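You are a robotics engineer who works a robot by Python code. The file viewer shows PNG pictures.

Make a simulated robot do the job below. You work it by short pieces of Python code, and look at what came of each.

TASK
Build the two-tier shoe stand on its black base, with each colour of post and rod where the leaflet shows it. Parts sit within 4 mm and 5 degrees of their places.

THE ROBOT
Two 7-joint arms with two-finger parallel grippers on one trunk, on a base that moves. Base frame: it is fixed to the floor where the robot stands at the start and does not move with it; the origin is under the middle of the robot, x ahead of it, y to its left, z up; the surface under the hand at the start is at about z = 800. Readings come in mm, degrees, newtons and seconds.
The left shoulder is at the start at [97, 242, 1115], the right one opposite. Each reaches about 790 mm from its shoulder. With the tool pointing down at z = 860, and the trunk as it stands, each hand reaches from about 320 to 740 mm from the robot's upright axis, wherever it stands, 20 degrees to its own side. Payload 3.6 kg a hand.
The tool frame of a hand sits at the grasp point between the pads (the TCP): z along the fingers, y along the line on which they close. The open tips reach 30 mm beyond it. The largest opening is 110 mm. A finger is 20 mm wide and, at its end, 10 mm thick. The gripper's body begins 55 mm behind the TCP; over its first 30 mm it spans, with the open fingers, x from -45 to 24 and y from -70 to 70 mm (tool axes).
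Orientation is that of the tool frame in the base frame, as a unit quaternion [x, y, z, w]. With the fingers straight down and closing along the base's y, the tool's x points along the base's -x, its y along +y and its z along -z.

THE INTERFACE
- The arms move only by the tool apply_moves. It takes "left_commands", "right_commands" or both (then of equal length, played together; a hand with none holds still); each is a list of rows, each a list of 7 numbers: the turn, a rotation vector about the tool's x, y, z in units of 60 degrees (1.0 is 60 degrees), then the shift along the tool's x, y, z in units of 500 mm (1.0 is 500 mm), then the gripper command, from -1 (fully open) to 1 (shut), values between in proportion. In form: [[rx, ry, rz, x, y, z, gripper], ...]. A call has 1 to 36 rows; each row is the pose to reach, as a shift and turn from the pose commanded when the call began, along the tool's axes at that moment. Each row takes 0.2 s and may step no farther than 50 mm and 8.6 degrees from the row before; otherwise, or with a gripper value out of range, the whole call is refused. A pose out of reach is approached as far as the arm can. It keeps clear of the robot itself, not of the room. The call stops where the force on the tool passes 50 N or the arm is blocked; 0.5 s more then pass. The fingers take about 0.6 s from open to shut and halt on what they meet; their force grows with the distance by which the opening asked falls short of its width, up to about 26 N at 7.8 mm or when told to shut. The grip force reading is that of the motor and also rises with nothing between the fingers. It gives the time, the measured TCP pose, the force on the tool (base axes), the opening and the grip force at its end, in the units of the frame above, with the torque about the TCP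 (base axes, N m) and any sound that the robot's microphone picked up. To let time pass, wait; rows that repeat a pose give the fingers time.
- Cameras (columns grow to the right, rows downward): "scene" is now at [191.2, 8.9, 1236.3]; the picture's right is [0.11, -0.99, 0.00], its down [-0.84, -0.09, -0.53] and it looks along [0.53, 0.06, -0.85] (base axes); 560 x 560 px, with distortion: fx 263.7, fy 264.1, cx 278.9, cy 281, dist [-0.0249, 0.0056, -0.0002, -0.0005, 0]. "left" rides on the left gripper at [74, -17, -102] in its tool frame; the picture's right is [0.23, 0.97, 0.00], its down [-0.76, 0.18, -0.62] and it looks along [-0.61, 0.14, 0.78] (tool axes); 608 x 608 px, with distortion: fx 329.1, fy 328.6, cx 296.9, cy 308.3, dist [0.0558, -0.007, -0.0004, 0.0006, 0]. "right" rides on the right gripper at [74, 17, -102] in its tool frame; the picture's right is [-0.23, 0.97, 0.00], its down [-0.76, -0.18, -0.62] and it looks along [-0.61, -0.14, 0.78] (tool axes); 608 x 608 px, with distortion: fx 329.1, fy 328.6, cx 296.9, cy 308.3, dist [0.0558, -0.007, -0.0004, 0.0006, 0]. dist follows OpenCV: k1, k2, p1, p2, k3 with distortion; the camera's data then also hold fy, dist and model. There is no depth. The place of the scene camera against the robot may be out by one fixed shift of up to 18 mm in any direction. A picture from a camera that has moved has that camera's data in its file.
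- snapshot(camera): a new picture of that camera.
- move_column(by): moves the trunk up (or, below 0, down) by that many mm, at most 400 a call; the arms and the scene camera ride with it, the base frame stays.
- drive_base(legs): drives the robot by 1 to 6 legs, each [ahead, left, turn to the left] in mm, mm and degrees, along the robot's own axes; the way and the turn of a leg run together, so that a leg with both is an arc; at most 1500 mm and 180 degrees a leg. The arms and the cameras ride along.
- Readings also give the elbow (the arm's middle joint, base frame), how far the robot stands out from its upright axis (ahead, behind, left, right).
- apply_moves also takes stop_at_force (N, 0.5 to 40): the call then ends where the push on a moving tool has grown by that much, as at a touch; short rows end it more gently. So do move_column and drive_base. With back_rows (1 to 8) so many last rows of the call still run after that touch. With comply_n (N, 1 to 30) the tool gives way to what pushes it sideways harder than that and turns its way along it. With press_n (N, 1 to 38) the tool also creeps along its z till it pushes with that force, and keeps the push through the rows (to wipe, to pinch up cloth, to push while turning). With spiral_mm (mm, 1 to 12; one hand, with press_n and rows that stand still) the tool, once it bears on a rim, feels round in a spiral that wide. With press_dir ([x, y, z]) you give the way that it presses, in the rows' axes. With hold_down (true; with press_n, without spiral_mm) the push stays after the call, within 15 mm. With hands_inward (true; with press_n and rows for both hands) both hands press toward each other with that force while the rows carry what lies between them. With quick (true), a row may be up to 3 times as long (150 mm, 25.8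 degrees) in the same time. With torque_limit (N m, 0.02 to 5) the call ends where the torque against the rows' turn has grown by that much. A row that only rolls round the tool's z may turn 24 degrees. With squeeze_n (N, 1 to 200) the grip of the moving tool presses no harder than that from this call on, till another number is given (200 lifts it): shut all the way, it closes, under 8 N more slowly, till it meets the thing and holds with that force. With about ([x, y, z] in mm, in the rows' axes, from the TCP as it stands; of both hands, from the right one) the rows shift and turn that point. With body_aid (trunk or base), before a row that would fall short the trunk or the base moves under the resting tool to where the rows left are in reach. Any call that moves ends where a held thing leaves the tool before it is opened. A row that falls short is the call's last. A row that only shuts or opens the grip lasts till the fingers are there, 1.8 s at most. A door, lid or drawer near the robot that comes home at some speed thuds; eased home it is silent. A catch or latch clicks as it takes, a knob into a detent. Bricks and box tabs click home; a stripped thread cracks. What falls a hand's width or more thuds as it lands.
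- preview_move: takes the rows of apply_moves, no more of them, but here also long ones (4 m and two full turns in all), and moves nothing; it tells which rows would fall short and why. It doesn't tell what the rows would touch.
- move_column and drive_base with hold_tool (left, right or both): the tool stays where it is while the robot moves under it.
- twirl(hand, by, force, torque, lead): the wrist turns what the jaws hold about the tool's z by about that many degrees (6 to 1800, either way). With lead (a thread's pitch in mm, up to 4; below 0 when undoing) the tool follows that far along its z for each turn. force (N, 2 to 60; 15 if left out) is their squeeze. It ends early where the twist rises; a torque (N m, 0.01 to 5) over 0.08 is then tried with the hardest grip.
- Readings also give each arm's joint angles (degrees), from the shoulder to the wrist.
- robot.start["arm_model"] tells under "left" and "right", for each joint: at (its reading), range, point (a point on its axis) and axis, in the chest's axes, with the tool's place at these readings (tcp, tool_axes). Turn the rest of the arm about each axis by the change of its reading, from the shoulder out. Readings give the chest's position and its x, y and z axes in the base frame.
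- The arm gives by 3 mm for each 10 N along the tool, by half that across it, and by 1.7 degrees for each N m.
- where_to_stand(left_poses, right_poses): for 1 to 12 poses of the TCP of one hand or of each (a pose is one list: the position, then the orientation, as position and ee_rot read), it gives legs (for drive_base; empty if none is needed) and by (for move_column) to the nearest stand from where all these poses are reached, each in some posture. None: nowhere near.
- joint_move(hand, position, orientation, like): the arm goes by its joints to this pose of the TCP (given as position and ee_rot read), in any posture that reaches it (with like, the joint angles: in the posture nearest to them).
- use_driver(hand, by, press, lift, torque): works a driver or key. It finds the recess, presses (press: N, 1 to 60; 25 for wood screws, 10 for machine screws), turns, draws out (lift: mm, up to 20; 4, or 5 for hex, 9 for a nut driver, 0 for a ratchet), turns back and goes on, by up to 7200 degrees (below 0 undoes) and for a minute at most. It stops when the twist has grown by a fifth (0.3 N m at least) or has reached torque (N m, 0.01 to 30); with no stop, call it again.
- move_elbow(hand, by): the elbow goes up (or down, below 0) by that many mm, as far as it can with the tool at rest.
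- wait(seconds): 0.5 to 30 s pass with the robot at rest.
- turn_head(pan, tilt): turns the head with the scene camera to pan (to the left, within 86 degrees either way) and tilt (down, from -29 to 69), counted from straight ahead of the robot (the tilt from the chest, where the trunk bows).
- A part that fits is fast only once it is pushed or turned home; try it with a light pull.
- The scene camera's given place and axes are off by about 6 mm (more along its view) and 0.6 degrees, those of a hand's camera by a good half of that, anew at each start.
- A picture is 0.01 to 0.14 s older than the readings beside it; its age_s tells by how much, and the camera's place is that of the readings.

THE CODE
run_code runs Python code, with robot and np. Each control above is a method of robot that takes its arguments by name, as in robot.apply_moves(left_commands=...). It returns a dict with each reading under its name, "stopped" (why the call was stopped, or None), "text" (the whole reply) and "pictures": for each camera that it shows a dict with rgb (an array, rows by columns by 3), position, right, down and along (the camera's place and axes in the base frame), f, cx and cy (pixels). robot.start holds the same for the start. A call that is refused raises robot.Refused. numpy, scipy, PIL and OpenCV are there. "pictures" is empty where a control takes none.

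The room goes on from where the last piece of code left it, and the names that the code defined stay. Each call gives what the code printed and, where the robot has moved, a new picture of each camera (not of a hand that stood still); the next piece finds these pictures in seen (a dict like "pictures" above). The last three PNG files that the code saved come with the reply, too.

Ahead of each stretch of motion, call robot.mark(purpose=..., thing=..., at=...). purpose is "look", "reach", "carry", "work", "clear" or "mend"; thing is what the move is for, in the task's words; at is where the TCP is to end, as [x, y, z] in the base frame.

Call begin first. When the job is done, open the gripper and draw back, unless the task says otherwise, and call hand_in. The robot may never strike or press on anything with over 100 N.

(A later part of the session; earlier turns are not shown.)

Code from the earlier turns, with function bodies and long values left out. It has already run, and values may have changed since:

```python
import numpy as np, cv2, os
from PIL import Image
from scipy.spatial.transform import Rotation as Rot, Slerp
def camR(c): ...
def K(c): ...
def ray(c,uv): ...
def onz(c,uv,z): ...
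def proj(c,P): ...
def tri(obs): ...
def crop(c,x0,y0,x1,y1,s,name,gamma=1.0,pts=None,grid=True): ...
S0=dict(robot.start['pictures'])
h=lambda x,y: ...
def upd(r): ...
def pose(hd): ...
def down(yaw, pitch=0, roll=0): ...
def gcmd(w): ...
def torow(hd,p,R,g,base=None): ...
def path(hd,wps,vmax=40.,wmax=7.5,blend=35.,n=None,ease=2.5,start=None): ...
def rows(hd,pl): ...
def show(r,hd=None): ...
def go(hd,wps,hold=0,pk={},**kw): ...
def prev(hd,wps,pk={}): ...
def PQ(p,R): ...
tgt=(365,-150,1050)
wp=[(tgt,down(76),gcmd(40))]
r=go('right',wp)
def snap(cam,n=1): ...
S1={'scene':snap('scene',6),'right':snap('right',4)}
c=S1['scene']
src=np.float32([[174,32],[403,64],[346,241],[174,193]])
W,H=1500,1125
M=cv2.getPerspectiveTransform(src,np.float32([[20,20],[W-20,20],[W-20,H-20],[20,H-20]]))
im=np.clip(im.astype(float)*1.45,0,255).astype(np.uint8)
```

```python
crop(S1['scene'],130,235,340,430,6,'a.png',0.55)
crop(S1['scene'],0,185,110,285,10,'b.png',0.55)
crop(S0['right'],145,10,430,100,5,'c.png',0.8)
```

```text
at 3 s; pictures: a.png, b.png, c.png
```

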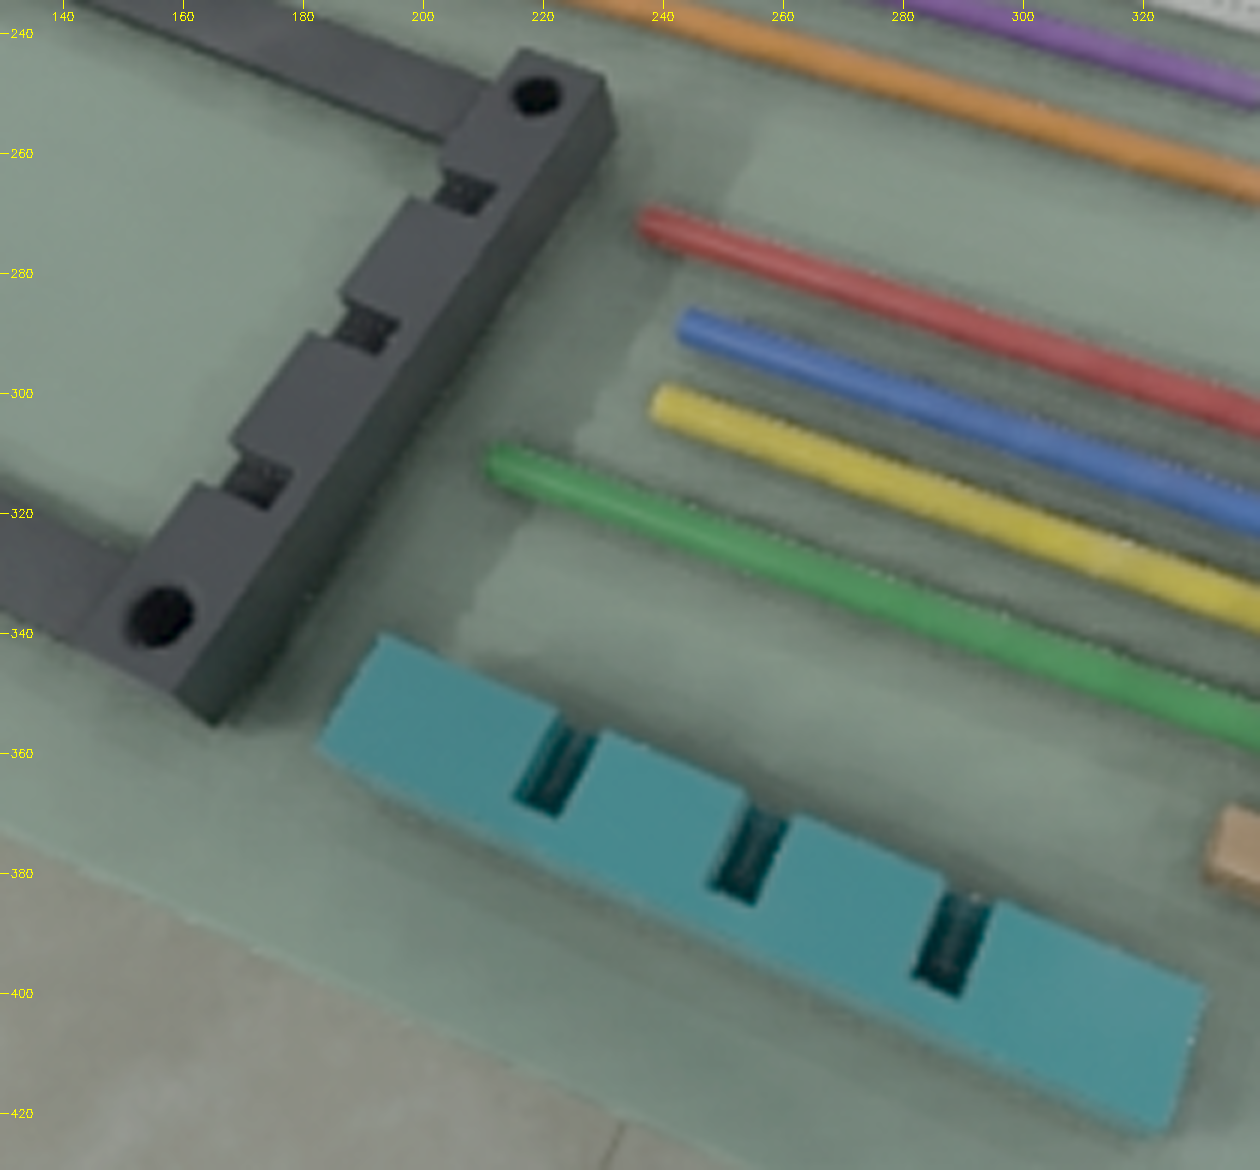

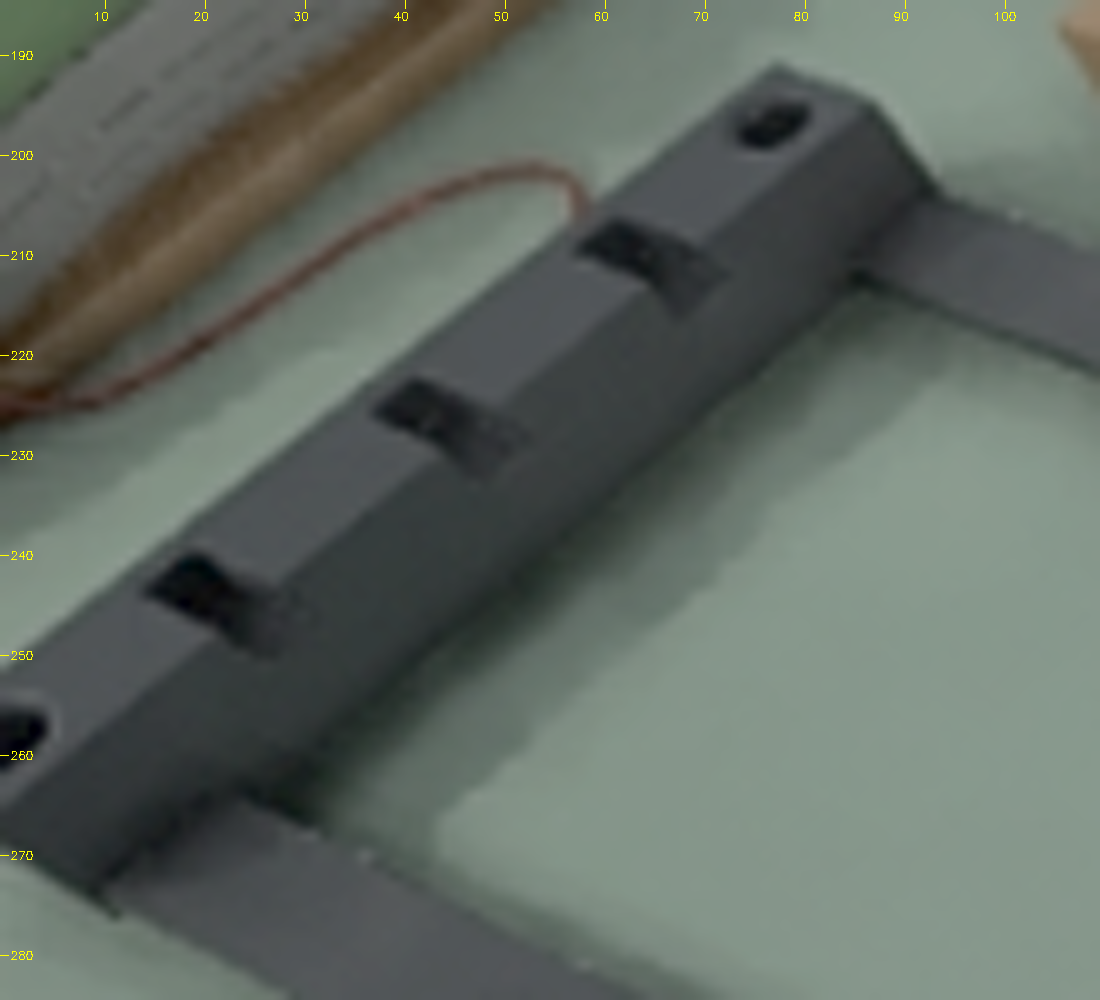

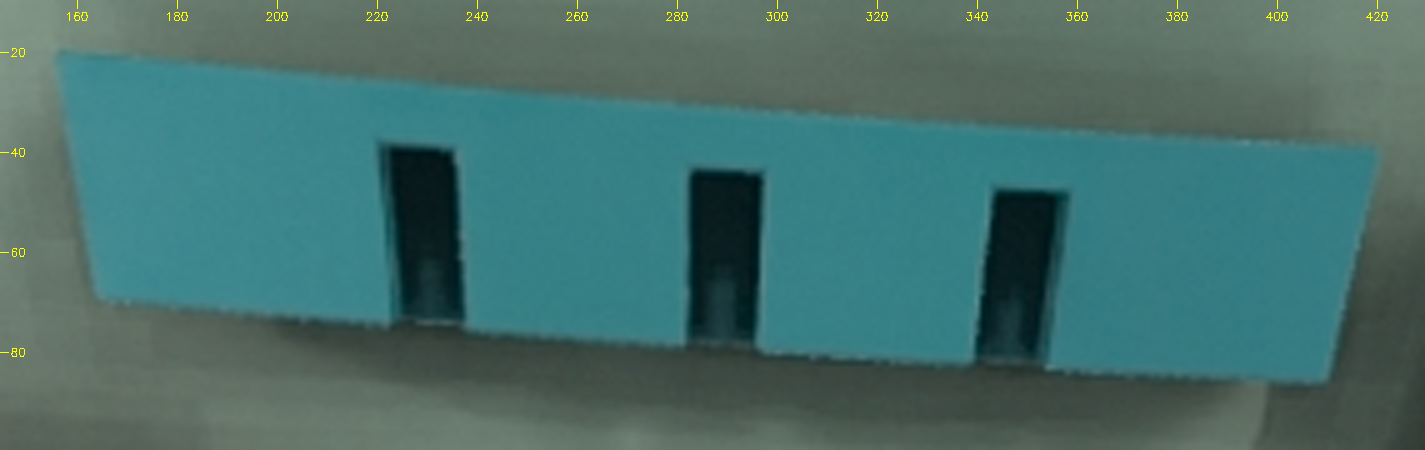

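```python
crop(S1['right'],270,160,480,390,5,'a.png',0.7)
crop(S1['right'],80,0,400,300,4,'b.png',0.8)
crop(S0['right'],0,85,260,330,5,'c.png',0.8)
```

```text
at 3 s; pictures: a.png, b.png, c.png
```

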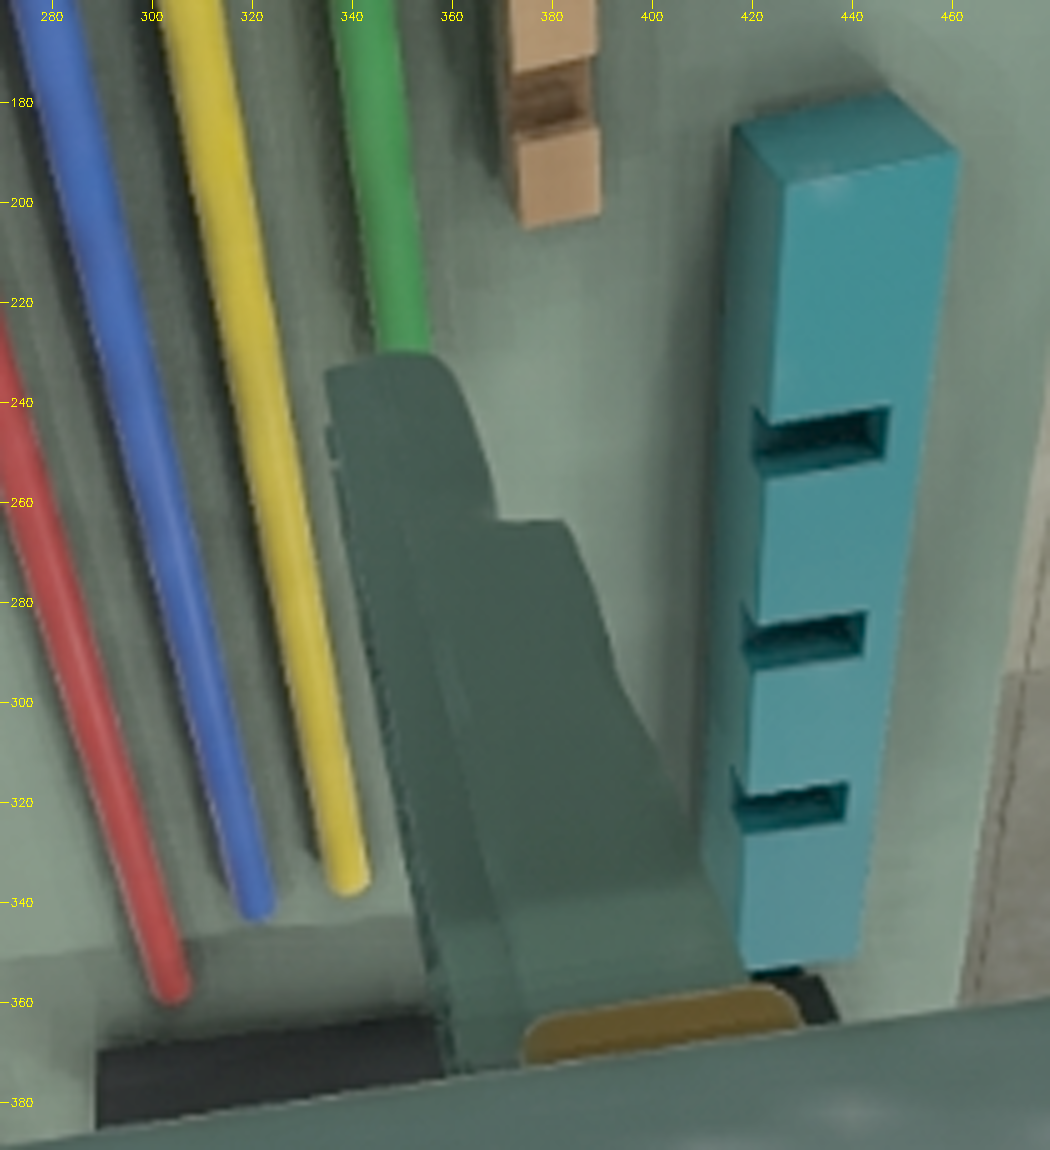

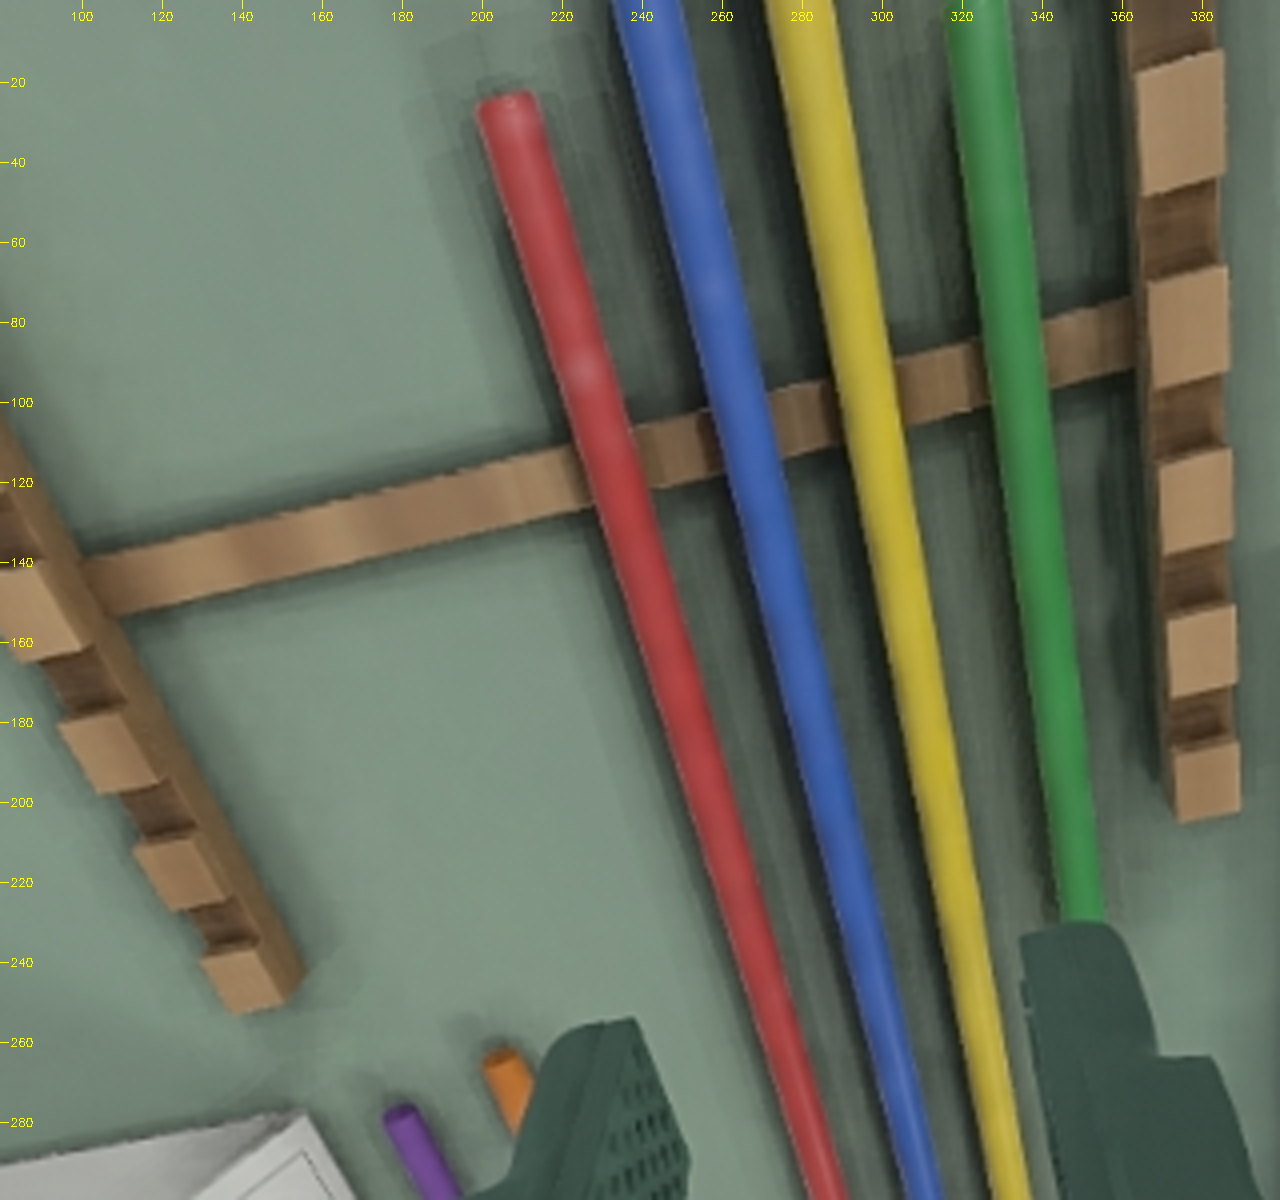

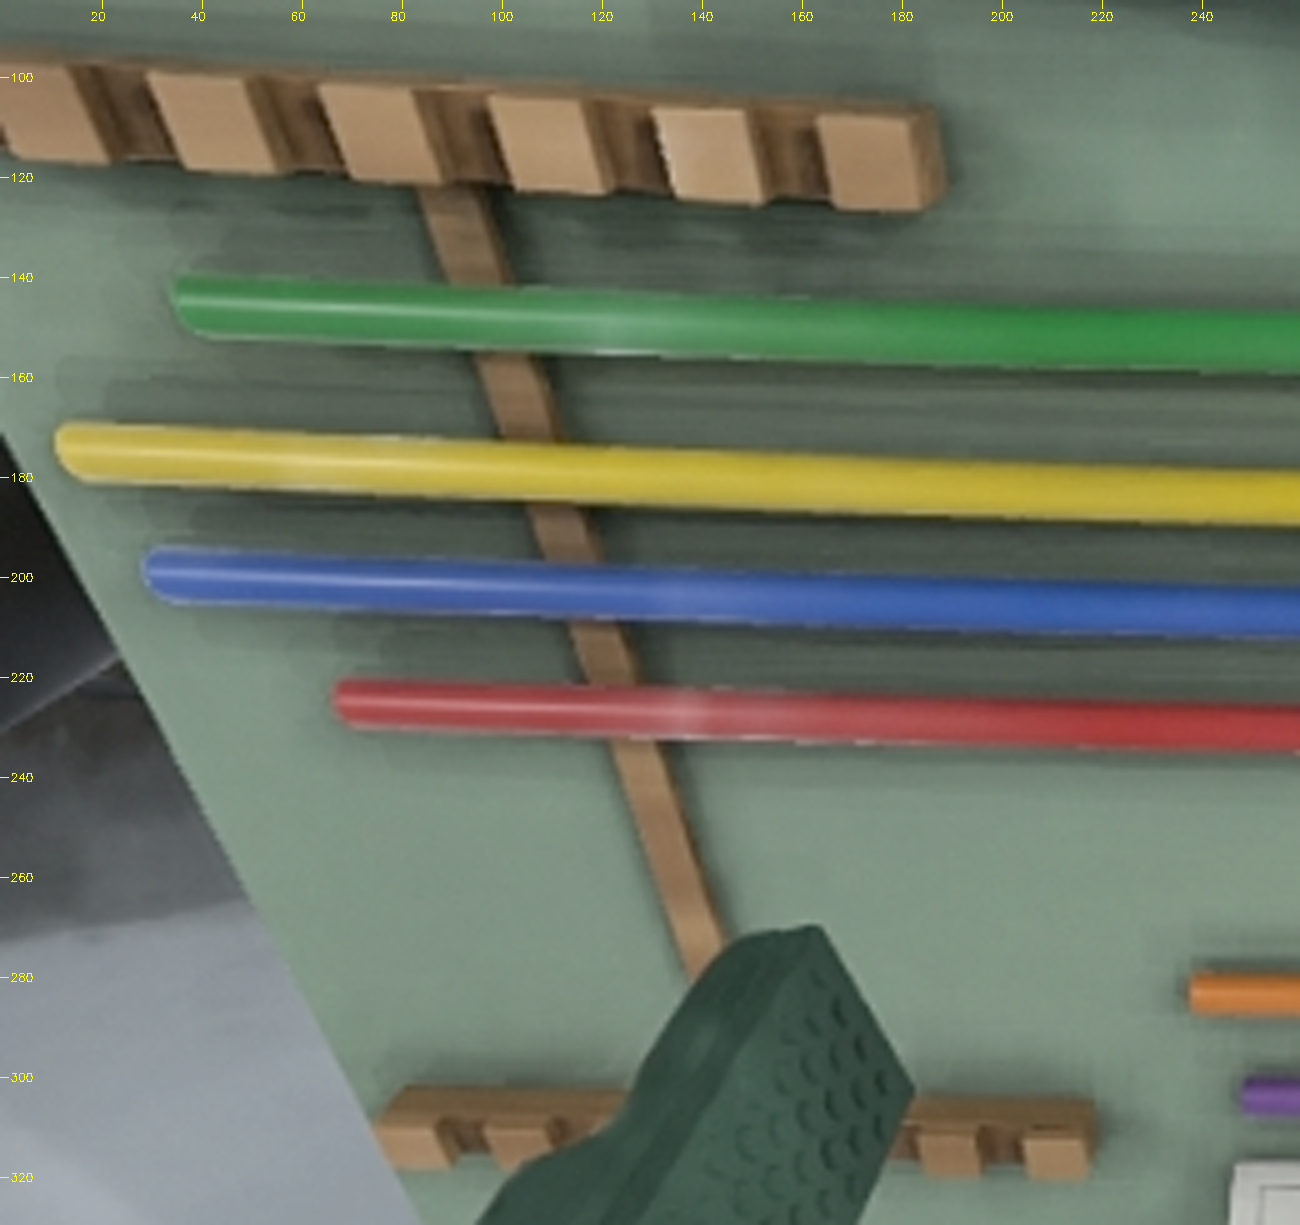

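```python
src_lib=r'''
from scipy.ndimage import map_coordinates, gaussian_filter
PAR={};PRI={}
def addp(n,v,sig=None):
    PAR[n]=float(v); PRI[n]=(float(v),sig)
VIEWS={}
def addview(n,c,typ,head=0.):
    VIEWS[n]=dict(c=c,typ=typ,head=head,img=None)
    for k in range(3):
        addp(f'{n}_r{k}',0,0.04); addp(f'{n}_t{k}',0,0.25)
def corr(c,typ,p=None,n=None,head=0.):
    p=p or PAR
    R=camR(c)
    rv=np.array([p[f'{typ}_r{k}'] for k in range(3)]); t=np.array([p[f'{typ}_t{k}'] for k in range(3)])
    if n is not None:
        rv=rv+np.array([p[f'{n}_r{k}'] for k in range(3)]); t=t+np.array([p[f'{n}_t{k}'] for k in range(3)])
    pos=np.array(c['position'],float)+R.T@t
    if typ=='scene':
        pos=pos+Rz(head)@np.array([p[f'shift{k}'] for k in range(3)])
    R2=cv2.Rodrigues(np.radians(rv))[0].T@R
    d=dict(c); d['position']=pos; d['right'],d['down'],d['along']=R2; return d
def vc(n,p=None):
    v=VIEWS[n]; return corr(v['c'],v['typ'],p,n,v['head'])
def Rz(a):
    a=np.radians(a); return np.array([[np.cos(a),-np.sin(a),0],[np.sin(a),np.cos(a),0],[0,0,1]])
def seg(A,B,n,m=0.12):
    A=np.array(A,float);B=np.array(B,float); t=np.linspace(m,1-m,n)[:,None]
    return A+(B-A)*t, np.tile((B-A)/np.linalg.norm(B-A),(n,1))
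def baseT(p,X): return np.atleast_2d(X)@Rz(p['byaw']).T+np.array([p['bx'],p['by'],p['zt']])
def rail_edges(A,bi,bo,bn,H,s,w,vert=True):
    """rail along a; inner face at bi, outer at bo, notch blind end at bn. returns P,T,N1,N2"""
    out=[]; sg=np.sign(bo-bi); up=(0,0,1); dn=(0,0,-1); ou=(0,sg,0); inn=(0,-sg,0)
    def add(a,b,n,n1,n2,m=0.12):
        P,T=seg(a,b,n,m); out.append((P,T,np.tile(n1,(n,1)),np.tile(n2,(n,1))))
    add((-A,bo,H),(A,bo,H),14,up,ou,.04)
    add((-A,bo,0),(A,bo,0),8,ou,ou,.04)
    xs=[-A,-s-w/2,-s+w/2,-w/2,w/2,s-w/2,s+w/2,A]
    for i in range(4): add((xs[2*i],bi,H),(xs[2*i+1],bi,H),3,up,inn,.2)
    add((-A*.6,bi,0),(A*.6,bi,0),6,inn,inn,.04)
    for e in (-1,1):
        add((e*A,bi,H),(e*A,bo,H),4,up,(e,0,0),.2)
        add((e*A,bi,0),(e*A,bo,0),3,(e,0,0),(e,0,0),.2)
        add((e*A,bo,0),(e*A,bo,H),3,(e,0,0),ou,.25)
        add((e*A,bi,0),(e*A,bi,H),3,(e,0,0),inn,.3)
    for k in (-1,0,1):
        add((k*s-w/2,bn,H),(k*s+w/2,bn,H),2,up,up,.35)
        for e in (-1,1): add((k*s+e*w/2,bn,H),(k*s+e*w/2,bi,H),3,up,up,.2)
    return [np.concatenate([o[i] for o in out]).astype(float) for i in range(4)]
def m_base(p,o):
    E=[rail_edges(p['A'],e*p['Bi'],e*p['Bo'],e*p['Bn'],p['H'],p['s'],p['w']) for e in (-1,1)]
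    P,T,N1,N2=[np.concatenate([E[0][i],E[1][i]]) for i in range(4)]
    R=Rz(p['byaw']); low=P[:,2]<0.1
    P=baseT(p,P);T=T@R.T;v=o-P
    vis=(np.sum(v*(N1@R.T),1)>25)|(np.sum(v*(N2@R.T),1)>25)
    return P,T,vis&~low
def barR(p,n): return Rz(p[n+'yaw'])@Rot.from_euler('xy',[p.get(n+'rx',0),p.get(n+'ry',0)],degrees=True).as_matrix()
def barT(p,n,X): return np.atleast_2d(X)@barR(p,n).T+np.array([p[n+'x'],p[n+'y'],p['zt']+p.get(n+'z',0)])
def m_bar(n):
    def f(p,o):
        P,T,N1,N2=rail_edges(p['cA'],p['cW']/2,-p['cW']/2,p['cn'],p['cH'],p['s'],p['cw'])
        R=barR(p,n);P=barT(p,n,P);T=T@R.T;v=o-P
        vis=(np.sum(v*(N1@R.T),1)>25)|(np.sum(v*(N2@R.T),1)>25)
        return P,T,vis
    return f
def cyl(C,u,L,r,o,ns=16):
    t=np.linspace(-.47,.47,ns)[:,None]; Ax=C+u*L*t
    v=o-C; v=v-u*(v@u); D=np.linalg.norm(v); v=v/D; s=np.cross(u,v)
    ca=r/D; sa=np.sqrt(1-ca*ca)
    Ps=[Ax+r*(v*ca+s*sa),Ax+r*(v*ca-s*sa)];Ts=[np.tile(u,(2*ns,1))]
    for e in (-1,1):
        E=C+e*u*L/2; sg=-1 if (o-E)@u*e>0 else 1
        a=np.radians([-30,-15,0,15,30])[:,None]
        Ps.append(E+r*(sg*v*np.cos(a)+s*np.sin(a))); Ts.append(-sg*v*np.sin(a)+s*np.cos(a))
    P=np.concatenate(Ps);T=np.concatenate(Ts); return P,T,np.ones(len(P),bool)
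def rodax(p,n):
    y,t=np.radians([p[n+'yaw'],p[n+'pit']])
    return np.array([p[n+'x'],p[n+'y'],p['zt']+p[n+'z']]),np.array([np.cos(y)*np.cos(t),np.sin(y)*np.cos(t),np.sin(t)])
def m_rod(n):
    def f(p,o):
        C,u=rodax(p,n); return cyl(C,u,p['L'],p['r'],o)
    return f
MOD={'base':m_base}
PTS=[]   # (view, fn(p)->3D, uv, sigma)
EDG={}   # (view,model)->(idx,q,n,w)
def measure(vn,mn,rng=2.5,mask=None,thr=5.,sel=None):
    v=VIEWS[vn]; c=vc(vn)
    if v['img'] is None: v['img']=gaussian_filter((v['c']['rgb']/255.)**0.8*255,(0.5,0.5,0))
    P,T,vis=MOD[mn](PAR,c['position'])
    dz=(P-c['position'])@c['along']
    q=proj(c,P); t=proj(c,P+T*.5)-q; t/=np.linalg.norm(t,axis=1)[:,None]+1e-9; n=np.stack([-t[:,1],t[:,0]],1)
    Hh,Ww=v['img'].shape[:2]; idx=[];Q=[];Nn=[]
    ss=np.arange(-rng-.75,rng+.76,.25)
    for i in range(len(P)):
        if sel is not None and not sel(i,P[i],q[i]): continue
        if not vis[i] or dz[i]<20 or np.linalg.norm(P[i]-c['position'])>dz[i]*2.2 or not(3<q[i,0]<Ww-4 and 3<q[i,1]<Hh-4): continue
        m=v.get('mask')
        if m is not None and m[int(q[i,1]),int(q[i,0])]: continue
        pr=0
        for k in (-1,0,1):
            xy=q[i]+ss[:,None]*n[i]+k*t[i]*(0.8)
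            pr=pr+np.stack([map_coordinates(v['img'][...,ch],[xy[:,1],xy[:,0]],order=1,mode='nearest') for ch in range(3)],1)/3
        g=np.linalg.norm(pr[4:]-pr[:-4],axis=1); s2=ss[2:-2]
        j=int(np.argmax(g))
        if j==0 or j==len(g)-1 or g[j]<thr: continue
        lo=j
        while lo>0 and g[lo-1]>.7*g[j]: lo-=1
        hi=j
        while hi<len(g)-1 and g[hi+1]>.7*g[j]: hi+=1
        w=g[lo:hi+1]-.7*g[j]; s=(s2[lo:hi+1]*w).sum()/w.sum()
        idx.append(i);Q.append(q[i]+s*n[i]);Nn.append(n[i])
    if idx: EDG[(vn,mn)]=(np.array(idx),np.array(Q),np.array(Nn))
    elif (vn,mn) in EDG: del EDG[(vn,mn)]
    return len(idx)
EXTRA=[]
def resid(p,keys,pts,free):
    cs={};out=[]
    def C(n):
        if n not in cs: cs[n]=vc(n,p)
        return cs[n]
    for vn,fn,uv,sg in pts: out.append((proj(C(vn),fn(p))[0]-uv)/sg)
    for (vn,mn) in keys:
        idx,Q,N=EDG[(vn,mn)]; c=C(vn); P=MOD[mn](p,c['position'])[0][idx]
        e=np.sum((proj(c,P)-Q)*N,1)/0.5
        out.append(np.sign(e)*np.sqrt(np.log1p(e*e)))
    out.append(np.array([(p[k]-PRI[k][0])/PRI[k][1] for k in free if PRI[k][1]]))
    for f in EXTRA: out.append(np.atleast_1d(f(p)))
    return np.concatenate(out)
SIG={}
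def solve(free=None,keys=None,pts=None,it=8):
    free=list(PAR) if free is None else list(free); keys=list(EDG) if keys is None else keys; pts=PTS if pts is None else pts
    def f(x):
        p=dict(PAR);p.update(zip(free,x));return resid(p,keys,pts,free)
    x=np.array([PAR[k] for k in free]); lam=1e-4; r0=f(x)
    for i in range(it):
        J=np.stack([(f(x+np.eye(len(x))[k]*1e-3)-r0)/1e-3 for k in range(len(x))],1)
        Hs=J.T@J
        for _ in range(8):
            dx=-np.linalg.solve(Hs+lam*np.diag(np.diag(Hs))+1e-6*np.eye(len(x)),J.T@r0); r1=f(x+dx)
            if r1@r1<r0@r0: break
            lam*=10
        else: break
        x=x+dx; imp=r0@r0-r1@r1; r0=r1; lam=max(lam/10,1e-7)
        if imp<0.3: break
    PAR.update(zip(free,map(float,x))); SIG.update(zip(free,np.sqrt(np.diag(np.linalg.inv(Hs+1e-6*np.eye(len(x)))))))
    return round(float(r0@r0),1),len(r0)
def pp(*pre):
    for q in pre:
        ks=[k for k in PAR if k.startswith(q[:-1])] if q.endswith('*') else q.split()
        print('  '.join(f'{k}={PAR[k]:.2f}({SIG.get(k,0):.2f})' for k in ks))
def rep(keys=None):
    for (vn,mn) in (keys or EDG):
        if (vn,mn) not in EDG: continue
        idx,Q,N=EDG[(vn,mn)]; c=vc(vn); e=np.sum((proj(c,MOD[mn](PAR,c['position'])[0][idx])-Q)*N,1)
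        print(f'{vn}/{mn}:{len(e)},{np.median(abs(e)):.2f}',end='  ')
    print()
def overlay(vn,mods,box,s,name,gamma=.7):
    c=vc(vn); pts=[]
    for mn in mods:
        P,T,vis=MOD[mn](PAR,c['position']); pts+=list(proj(c,P[vis]))
    return crop(c,*box,s,name,gamma,[q for q in pts if abs(q).max()<3000])
'''
exec(src_lib)
for t,sr,st_ in (('scene',.5,5.),('left',.3,2.5),('right',.3,2.5)):
    for k in range(3): addp(f'{t}_r{k}',0,sr); addp(f'{t}_t{k}',0,st_)
for k in range(3): addp(f'shift{k}',0,9)
addview('r0',S0['right'],'right');addview('r1',S1['right'],'right');addview('l1',S1['left'],'left');addview('s1',S1['scene'],'scene')
for k,v in dict(zt=800,bx=470,by=362,byaw=-17,A=115,Bi=168,Bo=204,Bn=196,H=30,s=52,w=13,cA=115,cW=40,cn=-12,cH=35,cw=13,c1x=310,c1y=45,c1yaw=-104).items(): addp(k,v)
cp=lambda x0,y0,s:(lambda X,Y:np.array([x0+X/s-.5,y0+Y/s-.5]))
def bp(a,b,z=1,e=-1):
    # a: 'N','F' or (k,side); b: 'o','i','n'
    def f(p):
        aa={'N':-p['A'],'F':p['A']}[a] if isinstance(a,str) else a[0]*p['s']+a[1]*p['w']/2
        return baseT(p,(aa,e*p['B'+b],z*p['H']))
    return f
def addbase(vn,u,e,L):
    for a,b,z,X,Y in L: PTS.append((vn,bp(a,b,z,e),u(X,Y),0.7))
addbase('r0',cp(380,25,5),-1,[('N','o',1,453,62),('N','i',1,638,73),('N','o',0,388,61),((-1,-1),'n',1,373,429),((-1,1),'n',1,348,508),((-1,-1),'i',1,498,435),((-1,1),'i',1,464,517),((0,-1),'n',1,273,722),((0,1),'n',1,251,787),((0,-1),'i',1,384,728),((0,1),'i',1,356,794),((1,-1),'n',1,191,960),((1,1),'n',1,175,1012),('F','o',1,83,1196),('F','i',1,202,1204)])
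addbase('l1',cp(0,0,5),-1,[('N','o',1,88,34),('N','i',1,299,166),('N','o',0,200,48),('N','i',0,387,172),((-1,-1),'n',1,125,388),((-1,1),'n',1,122,454),((-1,-1),'i',1,269,469),((-1,1),'i',1,263,537),((0,-1),'n',1,109,655),((0,1),'n',1,107,713),((0,-1),'i',1,243,724),((0,1),'i',1,238,780),((1,-1),'n',1,95,880),((1,1),'n',1,93,927),((1,-1),'i',1,218,936),((1,1),'i',1,214,985),('F','o',1,44,1094),('F','i',1,193,1158)])
addbase('l1',cp(265,205,8),1,[('N','o',1,935,252),('N','i',1,781,155),('N','i',0,758,80),('N','o',0,902,171),((-1,-1),'n',1,699,474),((-1,1),'n',1,661,523),((-1,-1),'i',1,586,402),((-1,1),'i',1,540,461),((0,-1),'n',1,525,686),((0,1),'n',1,488,731),((0,-1),'i',1,414,623),((0,1),'i',1,378,673),((1,-1),'n',1,371,878),((1,1),'n',1,341,915),((1,-1),'i',1,267,821),((1,1),'i',1,232,863),('F','o',1,234,1092),('F','i',1,105,1035)])
addbase('s1',cp(130,235,6),-1,[('N','o',1,172,692),('N','o',0,215,727),('F','o',1,604,76),('F','i',1,523,46),((-1,-1),'n',1,268,512),((-1,1),'n',1,294,470),((-1,-1),'i',1,197,481),((-1,1),'i',1,228,440),((0,-1),'n',1,378,357),((0,1),'n',1,402,321),((0,-1),'i',1,312,329),((0,1),'i',1,339,295),((1,-1),'n',1,476,218),((1,1),'n',1,499,187),((1,-1),'i',1,413,195),((1,1),'i',1,438,163)])
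addbase('s1',cp(0,185,10),1,[('F','o',1,777,60),('F','i',1,873,100),((1,1),'n',1,622,216),((1,-1),'n',1,573,254),((0,1),'n',1,420,376),((0,-1),'n',1,369,414),((-1,1),'n',1,199,549),((-1,-1),'n',1,141,593)])
# bar local: a along, +b = open side.  c1 yaw -104: a -> right(-y), +b -> far(+x)
def cpnt(n,a,b,z=1):
    def f(p):
        aa=a*p['cA'] if not isinstance(a,tuple) else a[0]*p['s']+a[1]*p['cw']/2
        return barT(p,n,(aa,{'i':p['cW']/2,'o':-p['cW']/2,'n':p['cn']}[b],z*p['cH']))
    return f
def addbar(vn,n,u,L):
    for a,b,z,X,Y in L: PTS.append((vn,cpnt(n,a,b,z),u(X,Y),0.7))
addbar('r0','c1',cp(145,10,5),[(1,'o',1,57,51),(1,'i',1,95,299),(-1,'o',1,1381,148),(-1,'i',1,1329,383),((1,1),'n',1,378,142),((1,-1),'n',1,456,149),((0,1),'n',1,689,168),((0,-1),'n',1,765,171),((-1,1),'n',1,993,187),((-1,-1),'n',1,1069,191)])
addbar('r1','c1',cp(270,160,5),[(1,'o',1,960,150),(1,'i',1,786,183),(1,'o',0,887,91),(1,'i',0,733,124),(-1,'o',1,857,958),(-1,'i',1,741,972),((1,1),'n',1,891,405),((1,-1),'n',1,886,460),((0,1),'n',1,868,610),((0,-1),'n',1,864,656),((-1,1),'n',1,849,781),((-1,-1),'n',1,846,821)])
addbar('s1','c1',cp(130,235,6),[(1,'o',1,1164,1135),(1,'i',1,1208,990),(-1,'o',1,315,745),(-1,'i',1,382,631),((1,1),'n',1,960,999),((1,-1),'n',1,911,977),((0,1),'n',1,753,908),((0,-1),'n',1,707,886),((-1,1),'n',1,556,819),((-1,-1),'n',1,511,798)])
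# free points on the rack
def freept(n,obs,sg=0.7):
    X,_=tri([(vc(v),uv) for v,uv in obs])
    for k in range(3): addp(f'{n}{k}',X[k])
    for v,uv in obs: PTS.append((v,lambda p,n=n:np.array([p[n+'0'],p[n+'1'],p[n+'2']]),np.array(uv),sg))
a=cp(0,85,5);b=cp(80,0,4)
for i,(q0,q1) in enumerate([((922,212),(1241,811)),((833,209),(1177,823)),((816,114),(1240,741)),((1087,1179),(234,1014))]):
    pass
print(solve(it=15))
pp('scene_*','shift*','left_*','right_*','zt bx by byaw','A Bi Bo Bn H s w','cA cW cn cH cw c1x c1y c1yaw')
for vn in VIEWS: print(vn,np.sqrt(np.mean([np.sum((proj(vc(v),f(PAR))[0]-uv)**2) for v,f,uv,s_ in PTS if v==vn])))
```

```text
(43.0, 259)
scene_r0=0.16(0.24)  scene_t0=0.57(4.39)  scene_r1=-0.22(0.19)  scene_t1=-2.17(4.41)  scene_r2=-0.45(0.18)  scene_t2=2.52(4.40)
shift0=10.41(4.68)  shift1=-0.75(4.53)  shift2=-3.21(4.72)
left_r0=-0.17(0.17)  left_t0=0.75(2.30)  left_r1=-0.09(0.17)  left_t1=1.86(1.85)  left_r2=-0.18(0.16)  left_t2=0.13(1.77)
right_r0=-0.05(0.16)  right_t0=2.45(1.40)  right_r1=0.19(0.19)  right_t1=-0.35(1.61)  right_r2=0.03(0.19)  right_t2=0.78(1.68)
zt=803.50(2.76)  bx=474.71(1.36)  by=363.47(2.00)  byaw=-17.80(0.18)
A=110.62(0.57)  Bi=171.17(0.90)  Bo=202.34(1.07)  Bn=194.86(1.01)  H=30.93(0.68)  s=52.41(0.28)  w=12.92(0.25)
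cA=110.27(0.61)  cW=31.32(0.37)  cn=-8.38(0.23)  cH=34.82(1.09)  cw=12.87(0.37)  c1x=283.25(1.12)  c1y=52.70(0.90)  c1yaw=-106.02(0.19)
r0 0.42028996726796003
r1 0.4675210235210878
l1 0.4276746380389343
s1 0.3607225051771115
at 3 s; pictures: none, as the robot has not moved
```

```python
def toolcam(hd):
    sg=1 if hd=='right' else -1
    return dict(position=np.array([74,17*sg,-102.]),right=np.array([-.2265*sg,.974,0]),down=np.array([-.7623,-.1773*sg,-.6224]),along=np.array([-.6062,-.1409*sg,.7826]),f=329.1,fy=328.6,cx=296.9,cy=308.3,dist=np.array([0.0558,-0.007,-0.0004,0.0006,0]))
def gmask(hd,w):
    c=toolcam(hd); m=np.zeros((608,608),np.uint8)
    for e in (-1,1):
        for (x,y0,y1,z0,z1) in ((12,-2,13,5,32),(13,-2,23,-50,12)):
            B=np.array([[a,e*(w/2+b),z] for a in (-x,x) for b in (y0,y1) for z in (z0,z1)])
            cv2.fillConvexPoly(m,cv2.convexHull(proj(c,B).astype(np.int32)),1)
    poly=[(0,425),(570,340),(608,350),(608,608),(0,608)] if hd=='right' else [(0,325),(30,314),(608,403),(608,608),(0,608)]
    cv2.fillPoly(m,[np.array(poly,np.int32)],1)
    return cv2.dilate(m,np.ones((5,5),np.uint8))>0
VIEWS['r0']['mask']=gmask('right',110);VIEWS['r1']['mask']=gmask('right',40);VIEWS['l1']['mask']=gmask('left',110)
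addp('L',385);addp('r',5.5)
ends={'green':((212,311),(442,391)),'yellow':((239,302),(468,380)),'blue':((243,289),(465,362)),'red':((237,272),(447,339)),'orange':((172,217),(342,266)),'purple':((177,205),(340,251))}
RODS=list(ends)
for n,(a,b) in ends.items():
    A_=onz(vc('s1'),a,PAR['zt']+6);B_=onz(vc('s1'),b,PAR['zt']+(6 if n in('orange','purple') else 11))
    C=(A_+B_)/2;d=A_-B_
    addp(n+'x',C[0]);addp(n+'y',C[1]);addp(n+'z',C[2]-PAR['zt'],2. if n not in('orange','purple') else .7);addp(n+'yaw',np.degrees(np.arctan2(d[1],d[0])));addp(n+'pit',np.degrees(np.arcsin(d[2]/np.linalg.norm(d))),1. if n not in('orange','purple') else .05)
    MOD[n]=m_rod(n); print(n,C,np.linalg.norm(d))
MOD['c1']=m_bar('c1')
import time;t0=time.time()
rf=[n+k for n in RODS for k in('x','y','z','yaw','pit')]+['L','r']
for rng in (4,3):
    for vn in ('s1','r0','r1','l1'):
        for mn in RODS: measure(vn,mn,rng,thr=10)
    print(solve(rf,pts=[]))
for it in range(2):
    for vn in VIEWS:
        for mn in RODS+['base','c1']:
            if (vn,mn) in (('r1','base'),('l1','c1')): continue
            measure(vn,mn,2.,thr=8)
    print(solve(it=4),time.time()-t0)
pp('scene_*','shift*','left_*','right_*','zt bx by byaw','A Bi Bo Bn H s w','cA cW cn cH cw c1x c1y c1yaw','L r',*[n+'*' for n in RODS]);rep()
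overlay('r0',RODS+['base','c1'],(0,0,608,340),2.5,'a.png')
overlay('s1',RODS+['base','c1'],(0,180,490,440),3,'b.png')
overlay('r1',RODS+['c1'],(150,0,480,400),3,'c.png')
```

```text
green [346.8 -39.8 812. ] 384.96153403414826
yellow [368.5 -83.3 812. ] 385.0693011023627
blue [396.  -85.5 812. ] 385.1662315826858
red [431.9 -66.  812. ] 383.3357097581715
orange [562.3 106.1 809.5] 385.69634627200475
purple [600.2 108.5 809.5] 383.89062547192736
(501.4, 606)
(387.2, 613)
(436.9, 1293) 7.186369895935059
(448.2, 1304) 10.14987564086914
scene_r0=0.17(0.10)  scene_t0=0.99(4.38)  scene_r1=-0.14(0.11)  scene_t1=-1.14(4.38)  scene_r2=-0.42(0.15)  scene_t2=2.30(4.39)
shift0=11.64(4.49)  shift1=-0.22(4.44)  shift2=-1.98(4.59)
left_r0=-0.15(0.11)  left_t0=-0.96(2.15)  left_r1=-0.18(0.13)  left_t1=2.21(1.68)  left_r2=-0.16(0.14)  left_t2=-0.17(1.69)
right_r0=-0.12(0.09)  right_t0=1.70(0.91)  right_r1=0.28(0.13)  right_t1=-0.35(1.43)  right_r2=0.00(0.14)  right_t2=0.90(1.51)
zt=804.45(2.53)  bx=474.19(1.20)  by=361.50(1.75)  byaw=-17.84(0.16)
A=110.25(0.48)  Bi=170.37(0.76)  Bo=201.58(0.90)  Bn=194.05(0.86)  H=32.61(0.50)  s=52.25(0.23)  w=12.83(0.15)
cA=110.09(0.48)  cW=31.60(0.18)  cn=-8.24(0.12)  cH=34.77(0.56)  cw=12.73(0.18)  c1x=283.67(0.92)  c1y=52.20(0.76)  c1yaw=-105.99(0.17)
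L=384.23(1.70)  r=5.70(0.05)
greenx=347.52(0.72)  greeny=-38.93(0.72)  greenz=7.69(0.73)  greenyaw=76.01(0.19)  greenpit=-0.94(0.38)
yellowx=369.96(0.62)  yellowy=-83.75(0.61)  yellowz=7.85(0.51)  yellowyaw=75.37(0.17)  yellowpit=-1.19(0.17)
bluex=397.88(0.55)  bluey=-85.97(0.60)  bluez=7.85(0.54)  blueyaw=75.38(0.18)  bluepit=-1.25(0.19)
redx=434.34(0.47)  redy=-67.06(0.46)  redz=6.96(0.54)  redyaw=75.49(0.17)  redpit=-0.73(0.14)
orangex=563.60(0.80)  orangey=104.77(0.80)  orangez=5.20(0.49)  orangeyaw=75.96(0.20)  orangepit=-0.01(0.05)
purplex=606.45(0.95)  purpley=106.91(0.86)  purplez=5.41(0.51)  purpleyaw=75.61(0.22)  purplepit=-0.01(0.05)
s1/green:35,0.30  s1/yellow:42,0.14  s1/blue:42,0.39  s1/red:40,0.27  s1/orange:42,0.35  s1/purple:41,0.51  r0/green:41,0.25  r0/yellow:42,0.14  r0/blue:40,0.18  r0/red:39,0.31  r0/orange:28,0.32  r0/purple:29,0.45  r1/green:14,0.32  r1/yellow:35,0.23  r1/blue:35,0.27  r1/red:41,0.21  r1/orange:6,0.07  r1/purple:4,0.26  l1/orange:2,0.43  l1/purple:7,0.49  r0/base:49,0.19  r0/c1:57,0.21  r1/c1:35,0.16  l1/base:109,0.11  s1/base:114,0.10  s1/c1:64,0.24
at 3 s; pictures: a.png, b.png, c.png
```

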